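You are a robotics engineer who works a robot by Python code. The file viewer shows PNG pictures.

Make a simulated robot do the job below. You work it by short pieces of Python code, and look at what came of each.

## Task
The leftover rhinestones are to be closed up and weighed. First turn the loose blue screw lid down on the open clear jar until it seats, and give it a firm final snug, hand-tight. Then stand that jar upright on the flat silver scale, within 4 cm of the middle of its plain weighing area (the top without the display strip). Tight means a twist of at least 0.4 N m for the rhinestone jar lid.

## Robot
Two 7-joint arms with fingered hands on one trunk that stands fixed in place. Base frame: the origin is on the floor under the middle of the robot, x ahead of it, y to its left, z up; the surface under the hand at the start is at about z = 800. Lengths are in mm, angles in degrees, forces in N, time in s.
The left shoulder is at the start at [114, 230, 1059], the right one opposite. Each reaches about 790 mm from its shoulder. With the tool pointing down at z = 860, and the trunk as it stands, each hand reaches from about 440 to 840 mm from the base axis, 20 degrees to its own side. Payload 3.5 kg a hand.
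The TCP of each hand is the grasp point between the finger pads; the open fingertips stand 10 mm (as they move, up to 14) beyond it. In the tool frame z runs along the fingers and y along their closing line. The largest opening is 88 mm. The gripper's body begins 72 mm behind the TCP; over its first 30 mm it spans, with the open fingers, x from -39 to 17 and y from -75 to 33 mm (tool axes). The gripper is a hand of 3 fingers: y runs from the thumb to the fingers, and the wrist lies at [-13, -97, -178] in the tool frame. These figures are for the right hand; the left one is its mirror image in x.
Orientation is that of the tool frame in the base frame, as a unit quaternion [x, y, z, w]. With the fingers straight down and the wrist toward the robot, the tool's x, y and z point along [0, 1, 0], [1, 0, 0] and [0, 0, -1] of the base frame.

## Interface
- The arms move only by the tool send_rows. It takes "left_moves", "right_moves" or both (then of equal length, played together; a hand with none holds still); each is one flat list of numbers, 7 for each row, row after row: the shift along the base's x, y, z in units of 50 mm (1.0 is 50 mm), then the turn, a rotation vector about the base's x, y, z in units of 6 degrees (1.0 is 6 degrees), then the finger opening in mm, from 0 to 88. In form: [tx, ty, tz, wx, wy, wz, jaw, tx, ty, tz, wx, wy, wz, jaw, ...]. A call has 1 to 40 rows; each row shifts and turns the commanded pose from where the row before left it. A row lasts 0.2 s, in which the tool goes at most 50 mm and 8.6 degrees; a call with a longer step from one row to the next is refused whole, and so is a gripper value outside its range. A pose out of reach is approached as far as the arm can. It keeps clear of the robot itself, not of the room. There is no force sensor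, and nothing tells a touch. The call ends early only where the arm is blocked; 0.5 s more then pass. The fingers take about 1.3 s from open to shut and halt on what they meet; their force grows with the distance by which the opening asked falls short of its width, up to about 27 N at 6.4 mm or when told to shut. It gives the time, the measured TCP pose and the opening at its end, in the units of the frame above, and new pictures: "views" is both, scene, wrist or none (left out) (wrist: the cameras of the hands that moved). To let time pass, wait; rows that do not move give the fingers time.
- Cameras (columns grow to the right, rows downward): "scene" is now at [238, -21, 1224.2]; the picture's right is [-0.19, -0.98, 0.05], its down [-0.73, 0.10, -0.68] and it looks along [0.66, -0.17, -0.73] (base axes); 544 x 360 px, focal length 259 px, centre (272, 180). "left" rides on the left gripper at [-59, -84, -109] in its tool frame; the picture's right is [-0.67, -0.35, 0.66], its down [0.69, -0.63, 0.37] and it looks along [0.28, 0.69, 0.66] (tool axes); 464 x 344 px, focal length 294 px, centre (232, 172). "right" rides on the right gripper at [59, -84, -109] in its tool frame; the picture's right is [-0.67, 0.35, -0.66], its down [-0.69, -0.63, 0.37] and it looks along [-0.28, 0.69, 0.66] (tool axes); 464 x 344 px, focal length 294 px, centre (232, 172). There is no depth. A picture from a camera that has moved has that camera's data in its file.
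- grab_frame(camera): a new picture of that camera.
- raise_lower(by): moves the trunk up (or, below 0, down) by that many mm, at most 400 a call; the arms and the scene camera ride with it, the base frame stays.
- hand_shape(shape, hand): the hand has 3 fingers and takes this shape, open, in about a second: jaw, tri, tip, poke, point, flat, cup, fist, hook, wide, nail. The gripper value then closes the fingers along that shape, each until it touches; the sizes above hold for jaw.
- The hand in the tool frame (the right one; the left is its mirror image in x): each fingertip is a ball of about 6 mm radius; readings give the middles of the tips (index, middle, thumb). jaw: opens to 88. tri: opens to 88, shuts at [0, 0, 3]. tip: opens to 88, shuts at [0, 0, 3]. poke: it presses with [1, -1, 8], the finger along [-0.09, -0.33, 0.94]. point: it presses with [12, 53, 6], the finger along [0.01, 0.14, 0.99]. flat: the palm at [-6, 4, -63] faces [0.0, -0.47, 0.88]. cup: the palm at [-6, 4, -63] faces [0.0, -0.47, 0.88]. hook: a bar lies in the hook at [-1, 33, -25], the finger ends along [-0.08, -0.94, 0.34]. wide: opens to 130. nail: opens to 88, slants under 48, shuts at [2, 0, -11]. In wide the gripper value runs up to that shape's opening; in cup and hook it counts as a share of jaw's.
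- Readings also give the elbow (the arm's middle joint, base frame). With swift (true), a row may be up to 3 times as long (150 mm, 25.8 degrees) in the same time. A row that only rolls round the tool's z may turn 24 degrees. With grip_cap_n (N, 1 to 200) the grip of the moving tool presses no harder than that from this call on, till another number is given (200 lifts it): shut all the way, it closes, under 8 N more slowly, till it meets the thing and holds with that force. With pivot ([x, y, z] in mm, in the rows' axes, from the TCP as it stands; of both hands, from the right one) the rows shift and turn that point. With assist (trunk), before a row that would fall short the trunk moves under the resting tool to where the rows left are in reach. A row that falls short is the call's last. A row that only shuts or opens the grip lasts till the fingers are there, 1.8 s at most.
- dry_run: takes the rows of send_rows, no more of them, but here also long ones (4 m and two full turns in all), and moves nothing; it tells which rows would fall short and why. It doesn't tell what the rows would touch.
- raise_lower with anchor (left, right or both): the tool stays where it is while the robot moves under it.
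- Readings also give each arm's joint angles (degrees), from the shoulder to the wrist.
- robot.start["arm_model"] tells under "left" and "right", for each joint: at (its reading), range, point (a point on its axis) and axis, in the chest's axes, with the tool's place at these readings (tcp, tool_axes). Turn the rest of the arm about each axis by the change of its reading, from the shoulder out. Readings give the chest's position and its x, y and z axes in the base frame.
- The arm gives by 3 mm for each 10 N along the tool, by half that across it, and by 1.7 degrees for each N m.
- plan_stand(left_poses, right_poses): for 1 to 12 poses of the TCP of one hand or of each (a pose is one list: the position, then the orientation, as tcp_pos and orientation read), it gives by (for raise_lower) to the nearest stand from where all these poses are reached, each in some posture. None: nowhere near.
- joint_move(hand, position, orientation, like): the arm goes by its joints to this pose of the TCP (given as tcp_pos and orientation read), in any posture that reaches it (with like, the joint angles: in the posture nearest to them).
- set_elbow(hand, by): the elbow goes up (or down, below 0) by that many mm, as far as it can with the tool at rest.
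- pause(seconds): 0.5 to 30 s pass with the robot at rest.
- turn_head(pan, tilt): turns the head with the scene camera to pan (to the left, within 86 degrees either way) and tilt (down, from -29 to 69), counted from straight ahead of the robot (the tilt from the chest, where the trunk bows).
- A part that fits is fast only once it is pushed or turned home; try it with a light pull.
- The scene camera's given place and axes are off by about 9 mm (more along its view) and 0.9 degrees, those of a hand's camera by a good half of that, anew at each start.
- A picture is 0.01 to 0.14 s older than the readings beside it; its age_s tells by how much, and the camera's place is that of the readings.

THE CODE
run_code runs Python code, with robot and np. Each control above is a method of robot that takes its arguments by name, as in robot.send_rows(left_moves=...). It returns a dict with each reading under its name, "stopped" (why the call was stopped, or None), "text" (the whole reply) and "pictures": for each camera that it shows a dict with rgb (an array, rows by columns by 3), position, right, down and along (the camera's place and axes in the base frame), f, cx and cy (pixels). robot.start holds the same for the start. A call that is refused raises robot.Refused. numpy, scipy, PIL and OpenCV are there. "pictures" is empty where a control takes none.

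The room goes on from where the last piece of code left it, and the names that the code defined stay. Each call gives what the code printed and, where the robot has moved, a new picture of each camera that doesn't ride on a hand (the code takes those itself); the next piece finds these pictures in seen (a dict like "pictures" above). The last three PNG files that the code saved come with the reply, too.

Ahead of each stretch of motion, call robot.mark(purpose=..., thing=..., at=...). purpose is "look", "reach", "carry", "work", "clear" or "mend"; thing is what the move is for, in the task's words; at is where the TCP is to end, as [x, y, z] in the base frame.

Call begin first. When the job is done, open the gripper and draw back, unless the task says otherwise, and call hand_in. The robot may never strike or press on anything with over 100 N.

Request:
begin()

```text
The code runs in /workdir/runs/start0.
time: 0.0
left_tcp_pos: [465.4, 39.2, 1105.9]
left_orientation: [0.707, 0.707, 0.0, -0.001]
left_finger_gap: 87.6
left_shape: jaw
left_fingertips: [[-5.0, 48.9, 2.3], [9.0, 49.9, 2.2], [-0.3, -49.4, 0.6]]
left_joint angles: [145.7, 57.7, -82.6, 110.7, 130.6, -106.2, 118.2]
left_elbow: [316.8, 333.3, 1259.2]
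right_tcp_pos: [441.9, -345.9, 1109.9]
right_orientation: [0.707, 0.707, -0.001, -0.001]
right_finger_gap: 87.3
right_shape: jaw
right_fingertips: [[5.1, 49.5, 2.2], [-8.2, 50.0, 3.4], [0.8, -50.4, 1.7]]
right_joint angles: [54.4, 123.5, -4.9, 114.6, 138.8, -89.3, 60.6]
right_elbow: [103.3, -491.5, 1194.3]
trunk travel left (down, up): [-125.0, 330.0]
chest position: [58.6, -1.5, 1038.8]
chest axes: [[0.9586, 0.0001, -0.2847], [0.0002, 1.0, 0.001], [0.2847, -0.0011, 0.9586]]
head pan, tilt: [-11.2, 30.7]
at 0 s; pictures: scene
```

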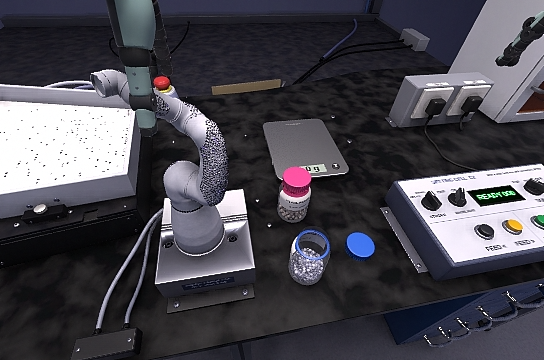

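```python
from PIL import Image
import json
print(robot.start.keys())
print(robot.start['text'])
print(robot.start['arm_model'])
P={}
for c in ['scene','left','right']:
    r=robot.grab_frame(camera=c)
    p=r['pictures'][c]; P[c]=p
    print(c,{k:v for k,v in p.items() if k!='rgb'})
    im=Image.fromarray(p['rgb'])
    if c=='scene':
        im.crop((230,100,420,310)).resize((950,1050),Image.BICUBIC).save('s.png')
    else: im.resize((928,688),Image.BICUBIC).save(c+'.png')
```

```text
dict_keys(['stopped', 'text', 'time', 'left_tcp_pos', 'left_orientation', 'left_finger_gap', 'left_shape', 'left_fingertips', 'left_joint angles', 'left_elbow', 'right_tcp_pos', 'right_orientation', 'right_finger_gap', 'right_shape', 'right_fingertips', 'right_joint angles', 'right_elbow', 'trunk travel left (down, up)', 'chest position', 'chest axes', 'head pan, tilt', 'pictures', 'arm_model'])
time: 0.0
left_tcp_pos: [465.4, 39.2, 1105.9]
left_orientation: [0.707, 0.707, 0.0, -0.001]
left_finger_gap: 87.6
left_shape: jaw
left_fingertips: [[-5.0, 48.9, 2.3], [9.0, 49.9, 2.2], [-0.3, -49.4, 0.6]]
left_joint angles: [145.7, 57.7, -82.6, 110.7, 130.6, -106.2, 118.2]
left_elbow: [316.8, 333.3, 1259.2]
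right_tcp_pos: [441.9, -345.9, 1109.9]
right_orientation: [0.707, 0.707, -0.001, -0.001]
right_finger_gap: 87.3
right_shape: jaw
right_fingertips: [[5.1, 49.5, 2.2], [-8.2, 50.0, 3.4], [0.8, -50.4, 1.7]]
right_joint angles: [54.4, 123.5, -4.9, 114.6, 138.8, -89.3, 60.6]
right_elbow: [103.3, -491.5, 1194.3]
trunk travel left (down, up): [-125.0, 330.0]
chest position: [58.6, -1.5, 1038.8]
chest axes: [[0.9586, 0.0001, -0.2847], [0.0002, 1.0, 0.001], [0.2847, -0.0011, 0.9586]]
head pan, tilt: [-11.2, 30.7]
{'left': {'at': [145.66, 57.71, -82.63, 110.69, 130.57, -106.2, 118.18], 'range': [[-66.0, 170.0], [-23.0, 147.0], [-147.0, 147.0], [2.0, 144.0], [-164.0, 164.0], [-164.0, 164.0], [-172.0, 172.0]], 'point': [[36.3, 174.1, 0.3], [47.4, 230.8, 35.0], [85.9, 270.1, 106.6], [183.1, 336.1, 284.0], [205.4, 247.7, 313.9], [222.7, 54.4, 324.3], [267.0, 54.3, 291.7]], 'axis': [[0.0007, -0.9556, -0.2946], [-0.8276, -0.1659, 0.5363], [-0.4262, -0.436, -0.7926], [0.8676, 0.0511, -0.4947], [-0.0891, 0.9946, -0.0534], [-0.855, 0.4092, -0.3187], [-0.8055, 0.0009, 0.5926]], 'slides': [False, False, False, False, False, False, False], 'tcp': [366.5, 41.5, 181.7], 'tool_axes': [[0.0006, 1.0, -0.0007], [0.958, -0.0004, 0.2867], [0.2867, -0.0008, -0.958]]}, 'right': {'at': [54.38, 123.47, -4.91, 114.6, 138.82, -89.25, 60.64], 'range': [[-66.0, 170.0], [-23.0, 147.0], [-147.0, 147.0], [2.0, 144.0], [-164.0, 164.0], [-164.0, 164.0], [-172.0, 172.0]], 'point': [[36.2, -171.9, 0.6], [52.3, -236.9, 8.7], [31.6, -315.3, 48.4], [1.8, -492.5, 162.4], [65.9, -462.9, 227.4], [198.4, -356.8, 322.1], [242.7, -356.9, 289.5]], 'axis': [[-0.0013, -0.955, 0.2965], [-0.5799, -0.2408, -0.7783], [-0.2296, -0.8683, 0.4397], [-0.7292, 0.4527, 0.5132], [0.6817, 0.5458, 0.4872], [0.8502, -0.424, 0.3122], [0.8055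, -0.0009, -0.5926]], 'slides': [False, False, False, False, False, False, False], 'tcp': [342.2, -344.3, 179.4], 'tool_axes': [[-0.0001, 1.0, -0.0016], [0.958, 0.0005, 0.2867], [0.2867, -0.0015, -0.958]]}}
scene {'position': array([ 238. ,  -21. , 1224.2]), 'right': array([-0.1868, -0.9809,  0.0544]), 'down': array([-0.7253,  0.1004, -0.6811]), 'along': array([ 0.6626, -0.1667, -0.7301]), 'f': 259.3, 'cx': 272.0, 'cy': 180.0, 'age_s': 0.023}
left {'position': array([ 381.2,  -19.9, 1215.8]), 'right': array([-0.3497, -0.668 , -0.6568]), 'down': array([-0.6288,  0.6871, -0.364 ]), 'along': array([ 0.6945,  0.2857, -0.6604]), 'f': 294.2, 'cx': 232.0, 'cy': 172.0, 'age_s': 0.031}
right {'position': array([ 356.4, -289.1, 1218.9]), 'right': array([ 0.3487, -0.6706,  0.6548]), 'down': array([-0.6299, -0.685 , -0.3661]), 'along': array([ 0.694 , -0.2848, -0.6612]), 'f': 294.2, 'cx': 232.0, 'cy': 172.0, 'age_s': 0.024}
at 0 s; pictures: s.png, left.png, right.png
```

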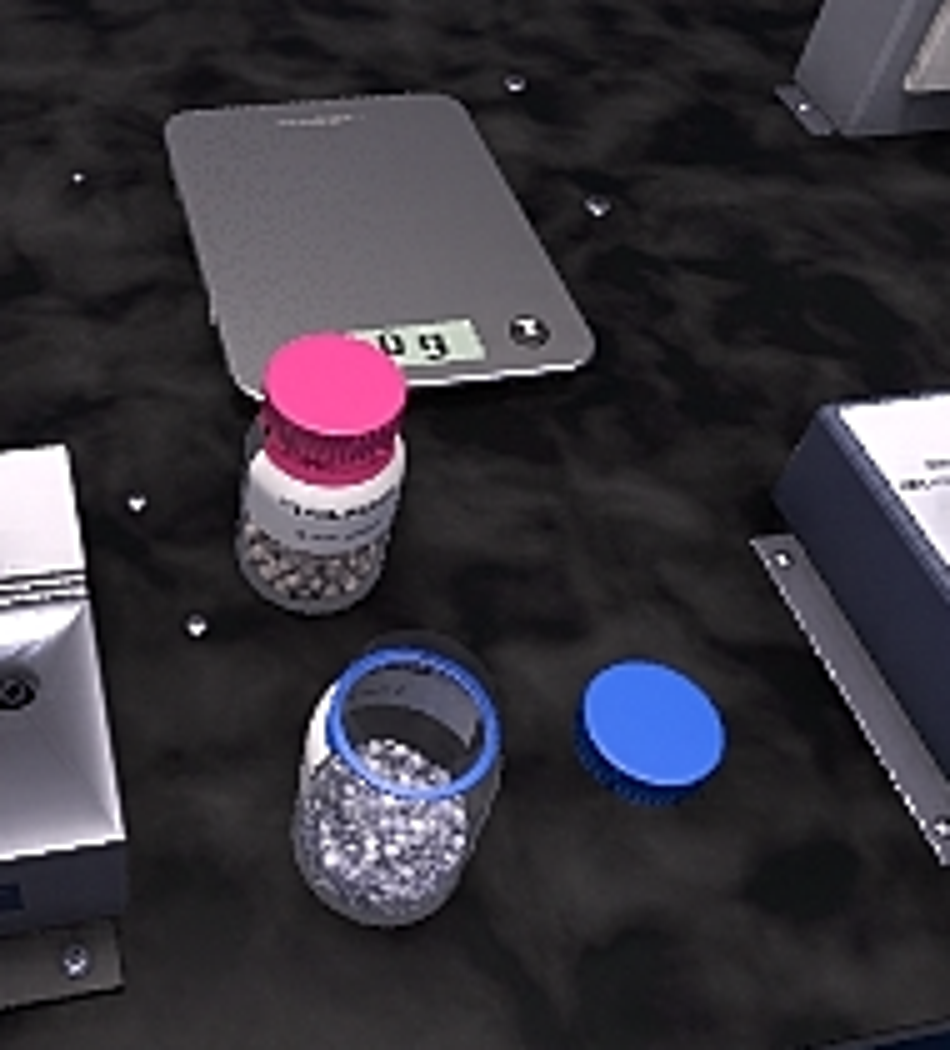

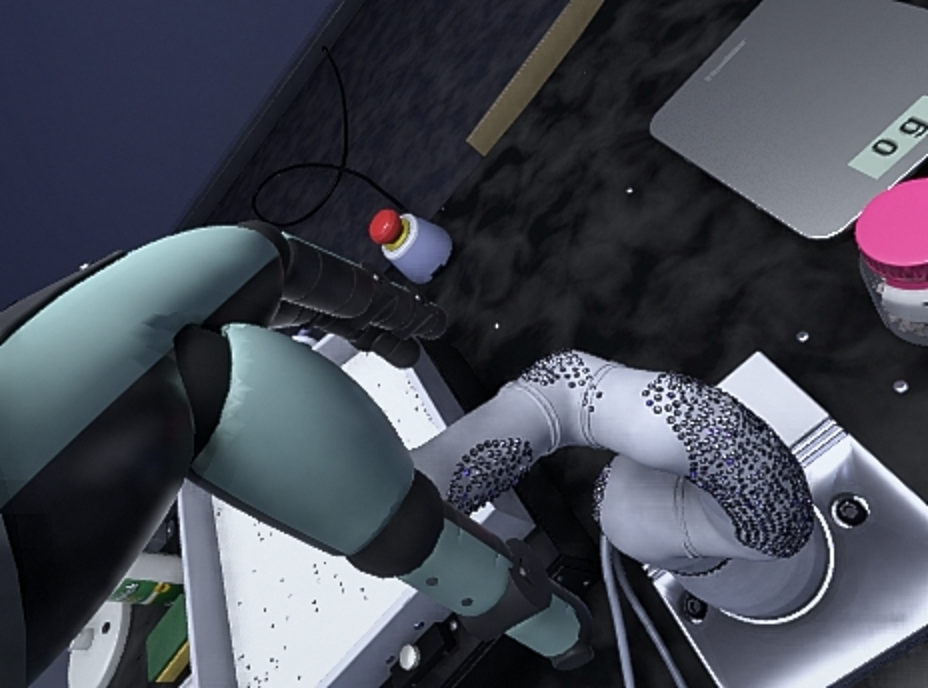

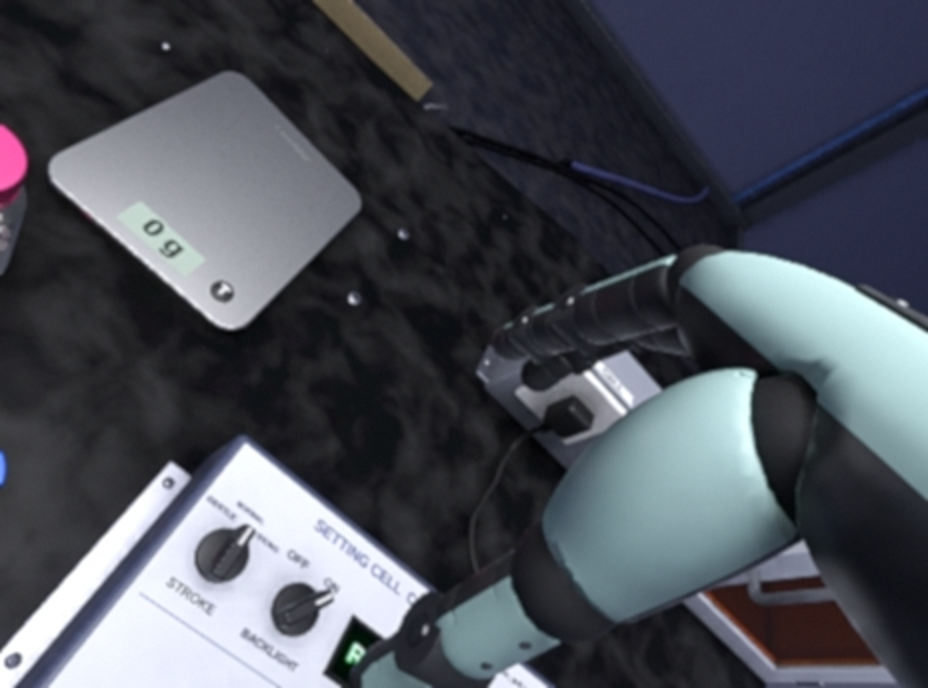

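```python
from scipy.spatial.transform import Rotation as R
np.set_printoptions(precision=1,suppress=True)
def ray(p,u,v):
    d=p['along']+p['right']*(u-p['cx'])/p['f']+p['down']*(v-p['cy'])/p['f']
    return p['position'],d/np.linalg.norm(d)
def onz(p,u,v,z):
    o,d=ray(p,u,v); return o+d*(z-o[2])/d[2]
def tri(*obs):
    A=np.zeros((3,3));b=np.zeros(3);rs=[ray(*o) for o in obs]
    for o,d in rs:
        M=np.eye(3)-np.outer(d,d);A+=M;b+=M@o
    x=np.linalg.solve(A,b)
    return x,[round(float(np.linalg.norm(np.cross(x-o,d))),1) for o,d in rs]
def proj(p,X):
    d=np.array(X)-p['position'];z=d@p['along']
    return np.array([p['cx']+p['f']*(d@p['right'])/z,p['cy']+p['f']*(d@p['down'])/z])
def S(u,v): return (P['scene'],230+u/5-.4,100+v/5-.4)
def L(u,v): return (P['left'],u/2-.25,v/2-.25)
def Rr(u,v): return (P['right'],u/2-.25,v/2-.25)
print('stone',tri(S(514,84),Rr(402,234)))
print('stone',tri(S(597,206),Rr(354,298)))
print('stone',tri(S(77,178),Rr(165,46),L(629,190)))
print('stone',tri(S(137,502),L(802,336)))
print('stone',tri(S(197,626),L(900,386)))
print('T',tri(S(529,330),Rr(222,291)))
print('scale farleft',tri(S(170,118),Rr(232,73),L(652,128)))
print('scale farright',tri(S(458,98),Rr(360,202)))
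print('scale nearright',tri(S(592,362),Rr(232,327)))
print('scale nearleft',tri(S(242,388),Rr(50,169),L(820,236)))
for z in [800,810,815]:
  print('lid',z,onz(*S(654,722),z))
print('jar bottom',onz(*S(381,850),800))
for z in [870,880,890,900,910]:
  print('jar top',z,onz(*S(415,724),z), onz(*S(336,385),z))
print('pink bottom',onz(*S(312,545),800))
Image.fromarray(P['scene']['rgb']).resize((1632,1080),Image.BICUBIC).save('s.png')
```

```text
stone (array([ 846.1, -342.2,  802.5]), [1.5, 1.5])
stone (array([ 730.2, -346.5,  803.7]), [0.7, 0.7])
stone (array([808.8, -72.3, 788. ]), [6.5, 4.8, 8.4])
stone (array([602.9, -74.3, 760.2]), [7.0, 7.0])
stone (array([532.7, -89.2, 760.9]), [7.1, 7.1])
T (array([ 625.9, -265. ,  822.3]), [0.9, 0.9])
scale farleft (array([ 826.3, -125.8,  808.6]), [6.9, 4.8, 7.9])
scale farright (array([ 805.1, -288.9,  825.4]), [0.3, 0.3])
scale nearright (array([ 609. , -289.2,  817.7]), [1.1, 1.1])
scale nearleft (array([ 625.1, -126.7,  802.8]), [5.4, 6.3, 7.4])
lid 800 [ 440.5 -250.7  800. ]
lid 810 [ 435.7 -245.3  810. ]
lid 815 [ 433.3 -242.6  815. ]
jar bottom [ 409.6 -136.   800. ]
jar top 870 [ 418.2 -138.4  870. ] [ 561.7 -150.5  870. ]
jar top 880 [ 413.1 -135.1  880. ] [ 552.5 -146.9  880. ]
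jar top 890 [ 408.  -131.8  890. ] [ 543.4 -143.2  890. ]
jar top 900 [ 403.  -128.5  900. ] [ 534.3 -139.6  900. ]
jar top 910 [ 397.9 -125.2  910. ] [ 525.1 -135.9  910. ]
pink bottom [ 538.9 -143.5  800. ]
at 0 s; pictures: s.png
```

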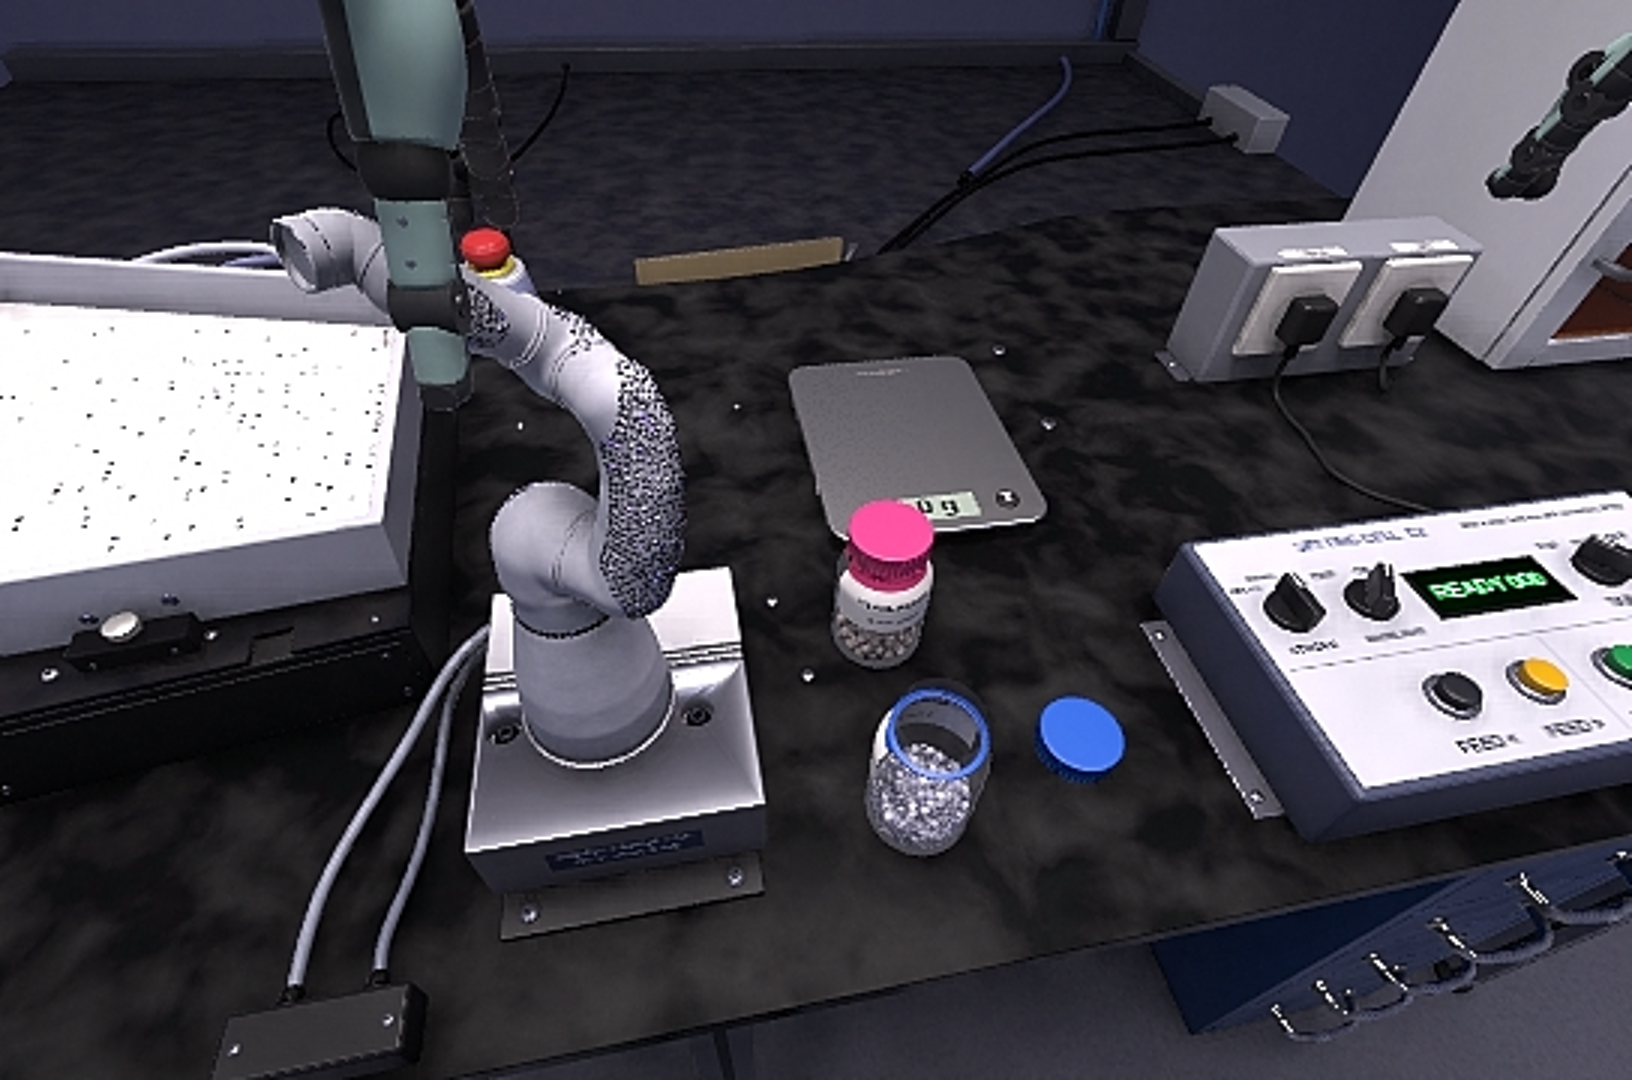

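```python
def S3(u,v): return (P['scene'],u/3-.33,v/3-.33)
for n,uv in dict(fl1=(500,938),fl2=(762,893),bot1=(503,893),bot2=(765,850),edge1=(500,1068),edge2=(1000,955),edge3=(1600,842),box1=(1143,622),box2=(1258,818),box3=(1310,842),junc=(425,1000),junc2=(420,1060)).items():
    print(n,onz(*S3(*uv),800))
for z in [840,850,860]:
    print(z,[onz(*S3(*uv),z) for uv in [(468,852),(766,803),(494,595),(729,568)]])
print('screw',tri(S3(697,716),L(849,510)),tri(S3(503,735),L(695,607)))
print('corner',tri(S3(729,568),L(757,352)))
print('elbow bottom',tri(S3(640,612),L(785,555)))
print('estop',tri(S3(485,245),L(385,226)))

def Rleft(head,pitch):
    h=np.radians(head);p=np.radians(pitch)
    z=np.array([np.cos(h)*np.cos(p),np.sin(h)*np.cos(p),-np.sin(p)])
    y=np.array([-np.sin(h),np.cos(h),0]);x=np.cross(y,z)
    return R.from_matrix(np.c_[x,y,z])
R0=R.from_matrix(np.array([[0,1,0],[1,0,0],[0,0,-1.]]).T)
def Rdown(yaw): return R.from_euler('z',yaw,degrees=True)*R0
st=robot.start
cmd={h:[np.array(st[h+'_tcp_pos'],float),R.from_quat(st[h+'_orientation']),88.] for h in ['left','right']}
def rows_from(start,poses):
    p,r=start[0],start[1];out=[]
    for q,s,j in poses:
        out+=list((np.array(q)-p)/50)+list((s*r.inv()).as_rotvec(degrees=True)/6)+[float(j)]
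        p,r=np.array(q,float),s
    return [float(x) for x in out]
def lin(a,b,n):
    rv=(b[1]*a[1].inv()).as_rotvec()
    return [(np.array(a[0])+(np.array(b[0])-a[0])*t,R.from_rotvec(rv*t)*a[1],a[2]+(b[2]-a[2])*t) for t in np.arange(1,n+1)/n]
J=np.array([409,-133,842.])
for head in [-30,-45,-60,-75]:
  for pitch in [15,30]:
    r=Rleft(head,pitch);z=r.apply([0,0,1])
    pre=(J-z*90,r,88);g=(J,r,88)
    poses=lin(cmd['left'],pre,16)+lin(pre,g,4)
    d=robot.dry_run(left_moves=rows_from(cmd['left'],poses))
    print(head,pitch,'wrist',J+r.apply([13,-97,-178]),d['text'])
```

```text
fl1 [380.1  88.6 800. ]
fl2 [379.5 -42.1 800. ]
bot1 [402.   88.9 800. ]
bot2 [401.5 -46.9 800. ]
edge1 [324.4  84.2 800. ]
edge2 [ 329.4 -156.2  800. ]
edge3 [ 325.6 -524.9  800. ]
box1 [ 515.3 -330.2  800. ]
box2 [ 372.4 -330.5  800. ]
box3 [ 354.6 -352.5  800. ]
junc [358.3 120.5 800. ]
junc2 [333.9 119.3 800. ]
840 [array([408.8,  96.3, 840. ]), array([409.8, -48.4, 840. ]), array([569.3,  97.9, 840. ]), array([571. , -47.4, 840. ])]
850 [array([404.3,  93.2, 850. ]), array([405.3, -47.6, 850. ]), array([560.7,  94.8, 850. ]), array([562.3, -46.7, 850. ])]
860 [array([399.9,  90.2, 860. ]), array([400.8, -46.9, 860. ]), array([552. ,  91.7, 860. ]), array([553.6, -46. , 860. ])]
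screw (array([475.7, -11.9, 824.1]), [5.9, 5.9]) (array([480.6,  94.4, 825.1]), [5.1, 5.1])
corner (array([579.7, -41.3, 830.6]), [6.8, 6.8])
elbow bottom (array([438.7,   7.4, 973.9]), [8.0, 8.0])
estop (array([983.5, 140.2, 866.2]), [6.0, 6.0])
-30 15 wrist [ 208.7 -129.4  875.5] left hand would fall short: row 6, 7, 8, 9, 10, 11, 12, 13, 14, 15, 16 (row 6: joint 1, 7 at its end (1 is at the shoulder); short by 9.0 mm and 3.0 degrees; another posture of the arm reaches the last pose; with assist the robot looks for a place from which the rows are in reach)
left fingertips at the last pose, as now bent (base frame): [[435.0, -90.0, 848.0], [434.0, -88.0, 834.0], [384.0, -175.0, 844.0]]
-30 30 wrist [ 221.4 -136.7  919.7] left hand would fall short: row 7, 8, 9, 10, 11, 12, 13, 14, 15, 16 (row 7: joint 1, 7 at its end (1 is at the shoulder); short by 13.0 mm and 4.0 degrees; another posture of the arm reaches the last pose; with assist the robot looks for a place from which the rows are in reach)
left fingertips at the last pose, as now bent (base frame): [[437.0, -91.0, 846.0], [432.0, -87.0, 834.0], [384.0, -175.0, 843.0]]
-45 15 wrist [216.5 -77.6 875.5] left hand would fall short: row 7, 8, 9, 10, 11, 12, 13, 14, 15, 16 (row 7: joint 1, 7 at its end (1 is at the shoulder); short by 17.0 mm and 5.0 degrees; another posture of the arm reaches the last pose; with assist the robot looks for a place from which the rows are in reach)
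left fingertips at the last pose, as now bent (base frame): [[444.0, -99.0, 848.0], [443.0, -97.0, 834.0], [373.0, -168.0, 844.0]]
-45 30 wrist [226.8 -88.  919.7] left hand would fall short: row 7, 8, 9, 10, 11, 12, 13, 14, 15, 16, 18, 20 (row 7: joint 7 at its end (1 is at the shoulder); short by 5.0 mm and 1.0 degrees; another posture of the arm reaches the last pose; with assist the robot looks for a place from which the rows are in reach)
left fingertips at the last pose, as now bent (base frame): [[445.0, -100.0, 846.0], [441.0, -95.0, 834.0], [373.0, -168.0, 842.0]]
-60 15 wrist [237.3 -29.7 875.5] left hand would fall short: row 8, 9, 10, 11, 12, 13, 14, 15, 16 (row 8: joint 4, 7 at its end (1 is at the shoulder); short by 18.0 mm and 5.0 degrees; another posture of the arm reaches the last pose; with assist the robot looks for a place from which the rows are in reach)
left fingertips at the last pose, as now bent (base frame): [[453.0, -111.0, 848.0], [452.0, -108.0, 834.0], [366.0, -158.0, 844.0]]
-60 30 wrist [244.7 -42.4 919.7] left hand would fall short: row 8, 9, 10, 11, 12, 13, 14, 15, 16, 17, 18, 20 (row 8: joint 7 at its end (1 is at the shoulder); short by 4.0 mm and 1.0 degrees; another posture of the arm reaches the last pose; with assist the robot looks for a place from which the rows are in reach)
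left fingertips at the last pose, as now bent (base frame): [[451.0, -110.0, 846.0], [449.0, -105.0, 834.0], [364.0, -157.0, 842.0]]
-75 15 wrist [269.9  11.2 875.5] left hand would fall short: row 10, 11, 12, 13, 14, 15, 16 (row 10: joint 4, 6 at its end (1 is at the shoulder); short by 16.0 mm and 5.0 degrees; another posture of the arm reaches the last pose; with assist the robot looks for a place from which the rows are in reach)
left fingertips at the last pose, as now bent (base frame): [[456.0, -122.0, 848.0], [457.0, -119.0, 834.0], [360.0, -146.0, 844.0]]
-75 30 wrist [273.7  -2.9 919.7] left hand would fall short: row 12, 13, 14, 15, 16 (row 12: joint 4, 6 at its end (1 is at the shoulder); short by 5.0 mm and 1.0 degrees; another posture of the arm reaches the last pose; with assist the robot looks for a place from which the rows are in reach)
left fingertips at the last pose, as now bent (base frame): [[456.0, -124.0, 846.0], [455.0, -118.0, 834.0], [359.0, -146.0, 842.0]]
at 0 s; pictures: scene
```

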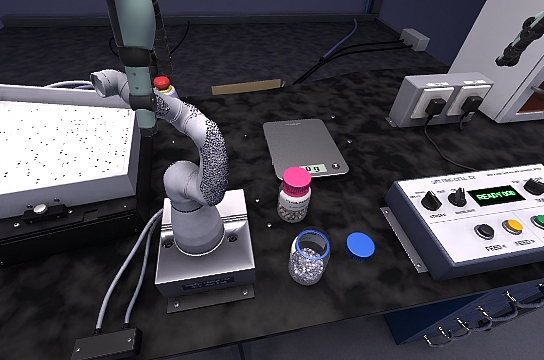

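```python
from scipy.optimize import least_squares
AM=robot.start['arm_model']
chest=[np.array(st['chest position']),np.array(st['chest axes']).T]
def fk(h,q,ch=None,full=False):
    ch=ch or chest
    m=AM[h];Rm=np.eye(3);t=np.zeros(3);pts=[]
    for i in range(7):
        a=np.array(m['axis'][i]);a/=np.linalg.norm(a);p=np.array(m['point'][i])
        pts.append(ch[0]+ch[1]@(Rm@p+t))
        Ri=R.from_rotvec(a*np.radians(q[i]-m['at'][i])).as_matrix()
        t=Rm@(p-Ri@p)+t;Rm=Rm@Ri
    pos=ch[0]+ch[1]@(Rm@np.array(m['tcp'])+t)
    rot=R.from_matrix(ch[1]@Rm@np.array(m['tool_axes']).T)
    return (pos,rot,np.array(pts)) if full else (pos,rot)
print(fk('left',AM['left']['at'],full=True))
def ik(h,pos,rot,q0,w=0.02,ch=None):
    rg=np.array(AM[h]['range'])
    def f(q):
        p,r=fk(h,q,ch);return np.r_[p-pos,(r*rot.inv()).as_rotvec()*300,w*(q-q0)]
    s=least_squares(f,np.clip(q0,rg[:,0]+1,rg[:,1]-1),bounds=(rg[:,0],rg[:,1]),max_nfev=60)
    return s.x,np.linalg.norm(s.fun[:6])
rng=np.random.default_rng(0)
for head,pitch in [(-45,20),(-60,20),(-70,25)]:
    r=Rleft(head,pitch);print(head,pitch)
    rg=np.array(AM['left']['range']);sol=[]
    for k in range(24):
        q,e=ik('left',J,r,rng.uniform(rg[:,0],rg[:,1]),w=0.005)
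        if e<1: sol.append(q)
    sol.sort(key=lambda q:(q[5]>0,q[2]))
    for q in sol: print('  ',q.round(),'elbow',fk('left',q,full=True)[2][3].round(),'margin',np.minimum(q-rg[:,0],rg[:,1]-q).min().round())
```

```text
(array([ 461.7,   39.8, 1108.7]), Rotation.from_matrix(array([[ 0.,  1.,  0.],
                            [ 1., -0.,  0.],
                            [ 0.,  0., -1.]])), array([[  93.5,  172.6, 1028.9],
       [ 114. ,  229.3, 1059.1],
       [ 171.3,  268.5, 1116.8],
       [ 315. ,  334.3, 1259.2],
       [ 344.9,  245.9, 1281.5],
       [ 364.4,   52.6, 1286.3],
       [ 397.6,   52.5, 1242.5]]))
-45 20
   [  50.    0.  -73.  115.    4. -131. -170.] elbow [266. 180. 779.] margin 2.0
   [  49.   -0.  -72.  115.    2. -129. -172.] elbow [261. 180. 776.] margin 0.0
   [  49.   -0.  -72.  115.    2. -129. -172.] elbow [261. 180. 776.] margin 0.0
   [  33.   -7.  -65.  115.  -22. -108.  164.] elbow [181. 165. 746.] margin 8.0
   [  29.   -8.  -64.  114.  -26. -103.  160.] elbow [164. 160. 743.] margin 12.0
   [  29.   -8.  -64.  114.  -26. -103.  160.] elbow [163. 160. 743.] margin 12.0
   [ 24. -10. -63. 114. -31. -97. 154.] elbow [138. 151. 741.] margin 13.0
   [ 22. -12. -62. 114. -34. -94. 151.] elbow [127. 147. 741.] margin 11.0
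   [ 14. -15. -60. 114. -41. -84. 144.] elbow [ 92. 132. 745.] margin 8.0
   [ -0. -23. -58. 113. -53. -67. 131.] elbow [ 32. 100. 768.] margin 0.0
   [ -0. -23. -58. 113. -53. -67. 131.] elbow [ 32. 100. 768.] margin 0.0
   [ 146.  -12. -118.  114. -164.  113.   25.] elbow [ 300.    9. 1152.] margin 0.0
   [ 109.    2. -103.  115.  127.  164.  -45.] elbow [ 393.  108. 1022.] margin 0.0
   [ 61.   3. -78. 115.  88. 145. -86.] elbow [311. 180. 812.] margin 19.0
   [ 59.   3. -77. 115.  88. 142. -86.] elbow [304. 181. 805.] margin 22.0
   [ -0. -23. -58. 113.  91.  67. -85.] elbow [ 32. 100. 768.] margin 0.0
-60 20
   [  49.    9.  -70.  123.    0. -108.  172.] elbow [272. 228. 776.] margin 0.0
   [  46.    8.  -68.  123.   -2. -105.  168.] elbow [260. 226. 769.] margin 4.0
   [ 37.   4. -63. 123. -10. -96. 156.] elbow [213. 215. 747.] margin 16.0
   [  4. -17. -52. 121. -28. -62. 111.] elbow [ 48. 130. 751.] margin 6.0
   [ -5. -23. -51. 121. -30. -53.  99.] elbow [ 15. 102. 771.] margin 0.0
   [ -5. -23. -51. 121. -30. -53.  99.] elbow [ 15. 102. 771.] margin 0.0
   [ -5. -23. -51. 121. -30. -53.  99.] elbow [ 15. 102. 771.] margin 0.0
   [ 164.  -20. -128.  121. -164.   90.   55.] elbow [ 224.  -27. 1178.] margin 0.0
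   [ 164.  -20. -128.  121. -164.   90.   55.] elbow [ 224.  -27. 1178.] margin 0.0
   [  97.   14. -100.  123.  128.  135.  -42.] elbow [409. 183. 976.] margin 21.0
   [ 92.  15. -97. 123. 124. 135. -46.] elbow [405. 193. 955.] margin 21.0
   [ 46.   8. -68. 123. 111. 105. -78.] elbow [259. 226. 768.] margin 21.0
   [ 46.   8. -68. 123. 111. 105. -78.] elbow [258. 226. 768.] margin 21.0
   [ 30.   0. -60. 122. 112.  89. -86.] elbow [176. 202. 737.] margin 22.0
-70 25
   [ 142.    1. -126.  126.   52. -101.  -95.] elbow [ 343.   65. 1171.] margin 18.0
   [  59.   17.  -71.  127.   15. -104.  172.] elbow [322. 256. 816.] margin 0.0
   [  59.   17.  -71.  127.   15. -104.  172.] elbow [322. 256. 816.] margin 0.0
   [ 23.  -4. -51. 126.  -5. -80. 120.] elbow [144. 188. 733.] margin 18.0
   [ 21.  -6. -50. 125.  -5. -79. 117.] elbow [132. 180. 733.] margin 17.0
   [  0. -23. -46. 124.  -8. -64.  84.] elbow [ 37. 103. 765.] margin 0.0
   [  0. -23. -46. 124.  -8. -64.  84.] elbow [ 37. 103. 765.] margin 0.0
   [  0. -23. -46. 124.  -8. -64.  84.] elbow [ 37. 103. 765.] margin 0.0
   [  0. -23. -46. 124.  -8. -64.  84.] elbow [ 37. 103. 765.] margin 0.0
   [  0. -23. -46. 124.  -8. -64.  84.] elbow [ 37. 103. 765.] margin 0.0
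   [ 77.  22. -84. 127. 133. 112. -57.] elbow [383. 250. 895.] margin 17.0
   [ 41.   9. -60. 126. 128.  93. -89.] elbow [239. 235. 757.] margin 18.0
   [ 32.   3. -55. 126. 128.  87. -97.] elbow [193. 215. 740.] margin 18.0
   [   0.  -23.  -46.  124.  137.   64. -130.] elbow [ 37. 103. 765.] margin 0.0
at 0 s; pictures: none, as the robot has not moved
```

```python
def Rleft2(head,pitch): return Rleft(head,pitch)*R.from_euler('z',180,degrees=True)
def track(h,poses,q0,ch=None):
    q=np.array(q0,float);out=[]
    for p,r,j in poses:
        q,e=ik(h,np.array(p),r,q,w=0.05,ch=ch);out.append((q,e))
    return out
for head in [-10,5,20]:
  for pitch in [20,30]:
    r=Rleft2(head,pitch);z=r.apply([0,0,1])
    pre=(J-z*80,r,88);g=(J,r,88)
    poses=lin(cmd['left'],pre,16)+lin(pre,g,4)
    d=robot.dry_run(left_moves=rows_from(cmd['left'],poses))
    tr=track('left',poses,AM['left']['at'])
    print(head,pitch,'wrist',J+r.apply([13,-97,-178]),d['text'].split('\n')[0]);print('   ',tr[-1][0],round(max(e for q,e in tr),1),fk('left',tr[-1][0],full=True)[2][3])
print(d.keys())
Lid=np.array([433,-243,816.])
for y0,y1 in [(60,120),(90,150),(90,180)]:
    a=(Lid+[0,0,60],Rdown(y0),70);b=(Lid,Rdown(y0),70);c=(np.array([409,-133,920.]),Rdown(y1),50);e=(np.array([409,-133,885.]),Rdown(y1),50)
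    poses=lin(cmd['right'],a,8)+lin(a,b,2)+lin(b,c,8)+lin(c,e,1)+[(e[0],Rdown(y),50) for y in np.linspace(y1,-30,19)[1:]]
    d=robot.dry_run(right_moves=rows_from(cmd['right'],poses));print(y0,y1,d['text'].split('\n')[0])
    tr=track('right',poses,AM['right']['at'])
    for i in [9,18,24,30,36]: print('   ',i,tr[i][0],round(tr[i][1],1),fk('right',tr[i][0],full=True)[2][3])
```

```text
-10 20 wrist [265.5  -9.2 915.1] every row is in reach
    [ 136.4    7.6 -122.   126.6   29.9  -95.2   98.6] 0.0 [ 368.2   99.1 1160.2]
-10 30 wrist [280.4 -11.8 942.3] every row is in reach
    [ 124.2   19.9 -110.1  127.3   28.5  -81.1   76.9] 0.0 [ 405.1  170.6 1125.4]
5 20 wrist [238.3 -50.6 915.1] left hand would fall short: row 10, 11, 12, 13, 14, 15, 16 (row 10: the arm would meet the robot's body; short by 10.0 mm and 3.0 degrees; another posture of the arm reaches the last pose; with assist the robot looks for a place from which the rows are in reach)
    [ 138.1    0.5 -116.2  121.5   54.5 -106.5  104.8] 0.0 [ 349.4   63.9 1153.7]
5 30 wrist [253.5 -49.2 942.3] left hand would fall short: row 13, 14, 15, 16 (row 13: the arm would meet the robot's body; short by 4.0 mm and 1.0 degrees; another posture of the arm reaches the last pose; with assist the robot looks for a place from which the rows are in reach)
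    [ 129.8   10.2 -108.8  123.    50.3  -97.5   92. ] 0.0 [ 384.1  115.4 1137.7]
20 20 wrist [222.8 -97.5 915.1] left hand would fall short: row 10, 11, 12, 13, 14, 15, 16 (row 10: the arm would meet the robot's body; short by 6.0 mm and 2.0 degrees; another posture of the arm reaches the last pose; with assist the robot looks for a place from which the rows are in reach)
    [ 139.6   -5.9 -111.8  112.9   75.9 -114.   109.6] 0.0 [ 329.6   35.4 1146. ]
20 30 wrist [237.1 -92.3 942.3] left hand would fall short: row 12, 13, 14, 15, 16 (row 12: the arm would meet the robot's body; short by 20.0 mm and 6.0 degrees; another posture of the arm reaches the last pose; with assist the robot looks for a place from which the rows are in reach)
    [ 133.9    2.1 -106.7  115.4   71.1 -107.9  103. ] 0.0 [ 360.3   73.2 1141.8]
dict_keys(['stopped', 'text', 'left hand would fall short', 'left fingertips at the last pose, as now bent (base frame)', 'pictures'])
60 120 right hand would fall short: row 29, 30, 31, 32, 33, 34, 35, 36, 37 (row 29: joint 4 at its end (1 is at the shoulder); short by 0.0 mm and 5.0 degrees; another posture of the arm reaches the last pose; with assist the robot looks for a place from which the rows are in reach)
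    9 [ 51.   96.3 -44.8 129.5 109.5 -46.3  -3.2] 0.0 [ 195.4 -527.1 1064.1]
    18 [ 77.1  68.1 -48.5 117.5 147.4 -92.7 -27.9] 0.0 [ 324.4 -454.8 1017.2]
    24 [ 73.5  80.8 -47.5 136.  110.6 -65.9  21.4] 0.0 [ 276.5 -492.6 1045. ]
    30 [  54.5   37.8  -17.7  144.   121.6 -164.   122.6] 12.8 [ 318.8 -374.   858.9]
    36 [ 144.7   52.9 -116.8  142.2  105.3  -92.1  172. ] 0.4 [ 336.2 -317.8 1244.7]
90 150 right hand would fall short: row 18, 31, 32, 33, 34, 35, 36, 37 (row 18: joint 5 at its end (1 is at the shoulder); short by 21.0 mm and 8.0 degrees; another posture of the arm reaches the last pose; with assist the robot looks for a place from which the rows are in reach)
    9 [ 55.2  88.2 -44.6 118.1 136.1 -68.1 -37.3] 0.0 [ 224.7 -518.8 1034.6]
    18 [  86.5   61.3  -57.8  109.1  162.8 -111.8  -44.6] 0.0 [ 358.1 -418.4 1029.9]
    24 [ 77.6  78.8 -52.1 128.7 128.1 -68.8  -6.8] 0.0 [ 289.1 -484.3 1047.8]
    30 [  51.4   37.8  -13.2  144.   114.5 -150.7  100.3] 7.4 [ 306.9 -379.8  849.9]
    36 [ 144.6   53.  -116.7  142.2  105.4  -92.3  172. ] 0.5 [ 336.4 -318.2 1244.3]
90 180 right hand would fall short: row 16, 17, 18, 19, 20, 21, 32, 33, 34, 35, 36, 37 (row 16: joint 5 at its end (1 is at the shoulder); short by 22.0 mm and 12.0 degrees; another posture of the arm reaches the last pose; with assist the robot looks for a place from which the rows are in reach)
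    9 [ 55.2  88.2 -44.6 118.1 136.1 -68.1 -37.3] 0.0 [ 224.7 -518.8 1034.6]
    18 [ 104.4   58.8  -81.5  110.   164.  -110.8  -72.6] 29.7 [ 376.8 -384.9 1090. ]
    24 [ 84.1  75.2 -58.9 121.4 143.1 -77.7 -28.1] 0.0 [ 310.2 -468.1 1053.9]
    30 [ 59.9  65.8 -28.2 144.   97.9 -99.7  72.9] 1.8 [ 294.2 -469.8  964.1]
    36 [ 144.5   53.  -116.6  142.2  105.4  -92.4  172. ] 0.5 [ 336.5 -318.5 1243.9]
at 0 s; pictures: scene
```

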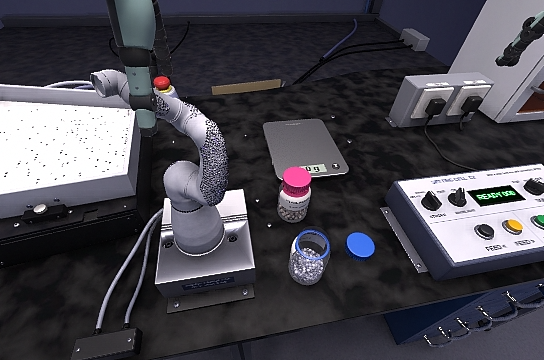

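```python
def PP(p,r): return [float(x) for x in p]+[float(x) for x in r.as_quat()]
top=np.array([409,-133,885.])
for ys in [[135,90,45,0],[135,90,45,20,0,-20],[150,120,90,60,30]]:
    rp=[PP(top,Rdown(y)) for y in ys]+[PP(Lid,Rdown(90))]
    print(ys,robot.plan_stand(right_poses=rp)['text'])
    print(ys,robot.plan_stand(right_poses=rp+[PP([735,-208,905],Rdown(20))],left_poses=[PP(J,Rleft2(-10,25))])['text'])
# elbow flexion against yaw at the present stand
for y in range(-40,181,20):
    w=top+Rdown(y).apply([-13,-97,-178]);print(y,w,np.linalg.norm(w-[114,-230,1059]).round())
print(fk('right',AM['right']['at'],full=True)[2])
```

```text
[135, 90, 45, 0] by: 0.0
[135, 90, 45, 0] by: 0.0
[135, 90, 45, 20, 0, -20] by: 100.0
[135, 90, 45, 20, 0, -20] by: None
[150, 120, 90, 60, 30] by: 0.0
[150, 120, 90, 60, 30] by: 0.0
-40 [ 326.3  -80.6 1063. ] 260.0
-20 [ 313.4 -112.  1063. ] 232.0
0 [ 312. -146. 1063.] 215.0
20 [ 322.3 -178.4 1063. ] 215.0
40 [ 343.  -205.3 1063. ] 230.0
60 [ 371.8 -223.5 1063. ] 258.0
80 [ 405.  -230.8 1063. ] 291.0
100 [ 438.6 -226.3 1063. ] 325.0
120 [ 468.8 -210.5 1063. ] 355.0
140 [ 491.7 -185.4 1063. ] 380.0
160 [ 504.6 -154.  1063. ] 398.0
180 [ 506. -120. 1063.] 407.0
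[[  93.4 -173.4 1028.9]
 [ 111.2 -238.4 1032. ]
 [ 102.6 -316.9 1075.9]
 [ 106.5 -494.2 1193.5]
 [ 186.4 -464.6 1237.6]
 [ 340.4 -358.6 1290.7]
 [ 373.6 -358.7 1246.9]]
at 0 s; pictures: scene
```

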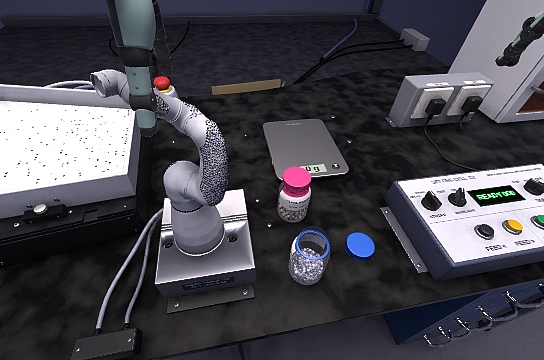

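```python
for ymin in [20,10,0,-10,-20,-30]:
    rp=[PP(top,Rdown(y)) for y in [135,90,45,25,15,ymin]]+[PP(Lid,Rdown(90))]
    a=robot.plan_stand(right_poses=rp)['text']
    b=robot.plan_stand(right_poses=rp,left_poses=[PP(J,Rleft2(-10,25))])['text']
    c=robot.plan_stand(right_poses=rp+[PP([728,-208,905],Rdown(0))])['text']
    print(ymin,a,b,c)
for y in [-20,0,20,40,60,90]:
    print(y,[robot.plan_stand(right_poses=[PP([x,-208,905],Rdown(y))])['text'] for x in (735,780,820)])
```

```text
20 by: 0.0 by: 0.0 by: -100.0
10 by: 0.0 by: 0.0 by: -100.0
0 by: 0.0 by: 0.0 by: -100.0
-10 by: -100.0 by: 100.0 by: -100.0
-20 by: 100.0 by: 100.0 by: None
-30 by: 0.0 by: 0.0 by: 0.0
-20 ['by: -100.0', 'by: -100.0', 'by: None']
0 ['by: -100.0', 'by: -100.0', 'by: None']
20 ['by: -100.0', 'by: None', 'by: None']
40 ['by: -100.0', 'by: None', 'by: None']
60 ['by: None', 'by: None', 'by: None']
90 ['by: None', 'by: None', 'by: None']
at 0 s; pictures: scene
```

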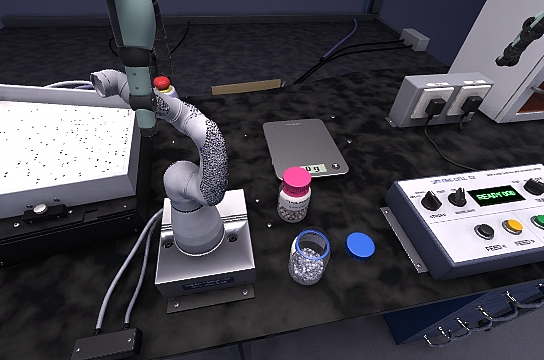

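```python
for y in [-20,0,20,40,60]:
  for x in (715,735):
    g=(np.array([x,-208,905.]),Rdown(y),50)
    poses=lin(cmd['right'],g,12)
    d=robot.dry_run(right_moves=rows_from(cmd['right'],poses))
    tr=track('right',poses,AM['right']['at'])
    print(y,x,d['text'].split('\n')[0],tr[-1][0],round(tr[-1][1],1))
```

```text
-20 715 right hand would fall short: row 9, 10, 11, 12 (row 9: joint 2 at its end (1 is at the shoulder); short by 18.0 mm and 1.0 degrees; another posture of the arm reaches the last pose; with assist the robot looks for a place from which the rows are in reach) [-66.  147.   84.1  87.8  88.3 -66.6  92.9] 87.1
-20 735 right hand would fall short: row 9, 10, 11, 12 (row 9: joint 2 at its end (1 is at the shoulder); short by 31.0 mm and 2.0 degrees; another posture of the arm reaches the last pose; with assist the robot looks for a place from which the rows are in reach) [-66.  147.   83.5  86.2  87.8 -64.   90.9] 101.4
0 715 right hand would fall short: row 10, 11, 12 (row 10: joint 2 at its end (1 is at the shoulder); short by 32.0 mm and 0.0 degrees; another posture of the arm reaches the last pose; with assist the robot looks for a place from which the rows are in reach) [-66.  147.   82.6  84.4  92.9 -53.5  65.7] 71.1
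0 735 right hand would fall short: row 9, 10, 11, 12 (row 9: joint 2 at its end (1 is at the shoulder); short by 15.0 mm and 0.0 degrees; another posture of the arm reaches the last pose; with assist the robot looks for a place from which the rows are in reach) [-66.  147.   82.   82.9  92.9 -51.2  63.7] 86.2
20 715 right hand would fall short: row 10, 11, 12 (row 10: joint 1, 2 at its end (1 is at the shoulder); short by 22.0 mm and 1.0 degrees; another posture of the arm reaches the last pose; with assist the robot looks for a place from which the rows are in reach) [-66.  147.   80.9  80.1 108.1 -44.2  31.6] 65.4
20 735 right hand would fall short: row 9, 10, 11, 12 (row 9: joint 2 at its end (1 is at the shoulder); short by 8.0 mm and 0.0 degrees; another posture of the arm reaches the last pose; with assist the robot looks for a place from which the rows are in reach) [-66.  147.   80.4  78.8 108.6 -42.5  29.7] 81.3
40 715 right hand would fall short: row 10, 11, 12 (row 10: joint 1, 2 at its end (1 is at the shoulder); short by 26.0 mm and 3.0 degrees; another posture of the arm reaches the last pose; with assist the robot looks for a place from which the rows are in reach) [-66.  147.   79.4  75.7 131.4 -43.3  -5.3] 71.5
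40 735 right hand would fall short: row 9, 10, 11, 12 (row 9: joint 2 at its end (1 is at the shoulder); short by 11.0 mm and 1.0 degrees; another posture of the arm reaches the last pose; with assist the robot looks for a place from which the rows are in reach) [-66.  147.   79.   74.8 131.9 -41.9  -7. ] 87.8
60 715 right hand would fall short: row 9, 10, 11, 12 (row 9: joint 1, 2 at its end (1 is at the shoulder); short by 6.0 mm and 1.0 degrees; another posture of the arm reaches the last pose; with assist the robot looks for a place from which the rows are in reach) [-66.  147.   78.4  72.1 151.5 -50.5 -34.5] 87.8
60 735 right hand would fall short: row 9, 10, 11, 12 (row 9: joint 2 at its end (1 is at the shoulder); short by 20.0 mm and 3.0 degrees; another posture of the arm reaches the last pose; with assist the robot looks for a place from which the rows are in reach) [-66.  147.   78.1  71.4 151.7 -49.2 -35.8] 104.2
at 0 s; pictures: scene
```

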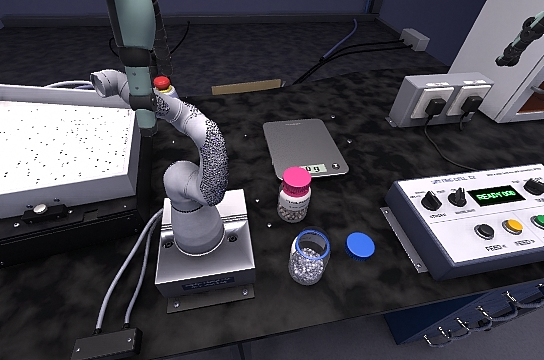

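```python
for y in [0,20,40]:
  for x in (715,735):
    a=(Lid+[0,0,60],Rdown(60),70);b=(Lid,Rdown(60),70);c=(np.array([409,-133,920.]),Rdown(130),50);e=(top,Rdown(130),50);f=(top,Rdown(40),50)
    f2=(np.array([480,-220,940.]),Rdown(40),50);g=(np.array([x,-208,935.]),Rdown(y),50);g2=(np.array([x,-208,905.]),Rdown(y),50)
    poses=lin(cmd['right'],a,6)+lin(a,b,1)+lin(b,c,6)+lin(c,e,1)+lin(e,f,9)+lin(f,f2,3)+lin(f2,g,8)+[g2]
    d=robot.dry_run(right_moves=rows_from(cmd['right'],poses))
    tr=track('right',poses,AM['right']['at'])
    print(y,x,len(poses),d['text'].split('\n')[0],tr[22][0],tr[-1][0],round(tr[-1][1],1))
```

```text
0 715 35 every row is in reach [  58.5   64.   -26.4  144.    98.7 -102.4   73.3] [ 81.5  44.2 -33.5  74.1  76.1 -99.2  63.8] 0.0
0 735 35 every row is in reach [  58.5   64.   -26.4  144.    98.7 -102.4   73.3] [ 84.2  41.6 -33.8  66.4  74.1 -95.8  58.9] 0.0
20 715 35 every row is in reach [  58.5   64.   -26.4  144.    98.7 -102.4   73.3] [ 79.7  43.6 -27.2  70.   83.5 -94.1  36.6] 0.0
20 735 35 every row is in reach [  58.5   64.   -26.4  144.    98.7 -102.4   73.3] [ 83.   41.1 -27.7  61.8  82.1 -91.4  31.5] 0.0
40 715 35 every row is in reach [  58.5   64.   -26.4  144.    98.7 -102.4   73.3] [ 81.2  41.2 -22.2  60.7  94.3 -96.   10.5] 0.0
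40 735 35 every row is in reach [  58.5   64.   -26.4  144.    98.7 -102.4   73.3] [ 85.6  38.6 -22.8  50.8  92.9 -93.6   4.5] 0.0
at 0 s; pictures: scene
```

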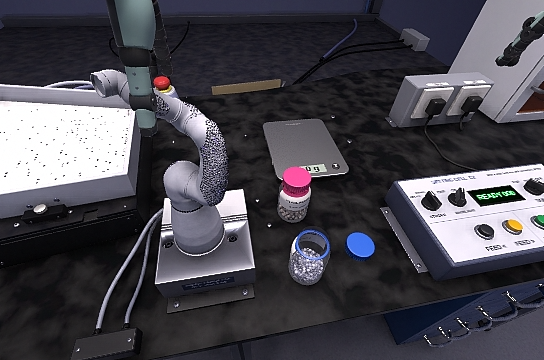

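```python
LOG=[dict(P)]
robot.mark(purpose='reach',thing='blue screw lid and open clear jar',at=[442,-346,1110])
r=robot.raise_lower(by=80,anchor='both');print(r['text'])
last=r
def upd(r):
    global last,chest
    last=r;chest=[np.array(r['chest position']),np.array(r['chest axes']).T]
upd(r)
def grab(names=('scene','left','right')):
    D={}
    for c in names:
        D[c]=robot.grab_frame(camera=c)['pictures'][c]
    D['state']={k:v for k,v in last.items() if k not in('pictures','text')}
    LOG.append(D);return D
D=grab()
print({k:v for k,v in D['scene'].items() if k!='rgb'})
```

```text
time: 1.9
left_tcp_pos: [465.8, 39.3, 1105.4]
left_orientation: [0.707, 0.707, -0.001, -0.001]
left_finger_gap: 87.6
left_shape: jaw
left_fingertips: [[-5.0, 48.9, 2.3], [9.0, 49.9, 2.2], [-0.3, -49.4, 0.6]]
left_joint angles: [128.1, 54.1, -86.3, 115.3, 113.4, -95.8, 119.4]
left_elbow: [316.6, 334.6, 1308.9]
right_tcp_pos: [441.0, -346.2, 1109.3]
right_orientation: [0.707, 0.707, -0.001, -0.002]
right_finger_gap: 87.4
right_shape: jaw
right_fingertips: [[5.1, 49.5, 2.2], [-8.2, 50.0, 3.4], [0.8, -50.4, 1.7]]
right_joint angles: [41.6, 105.6, -5.9, 121.6, 118.5, -88.6, 68.7]
right_elbow: [117.0, -522.5, 1215.6]
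trunk travel left (down, up): [-205.0, 250.0]
chest position: [23.5, -0.8, 1126.1]
chest axes: [[0.9856, 0.0002, -0.1689], [0.0, 1.0, 0.0011], [0.1689, -0.0011, 0.9856]]
head pan, tilt: [-11.2, 30.7]
{'position': array([ 179.8,  -21.2, 1331.6]), 'right': array([-0.2, -1. ,  0. ]), 'down': array([-0.6,  0.1, -0.8]), 'along': array([ 0.7, -0.2, -0.6]), 'f': 259.3, 'cx': 272.0, 'cy': 180.0, 'age_s': 0.026}
at 2 s; pictures: scene
```

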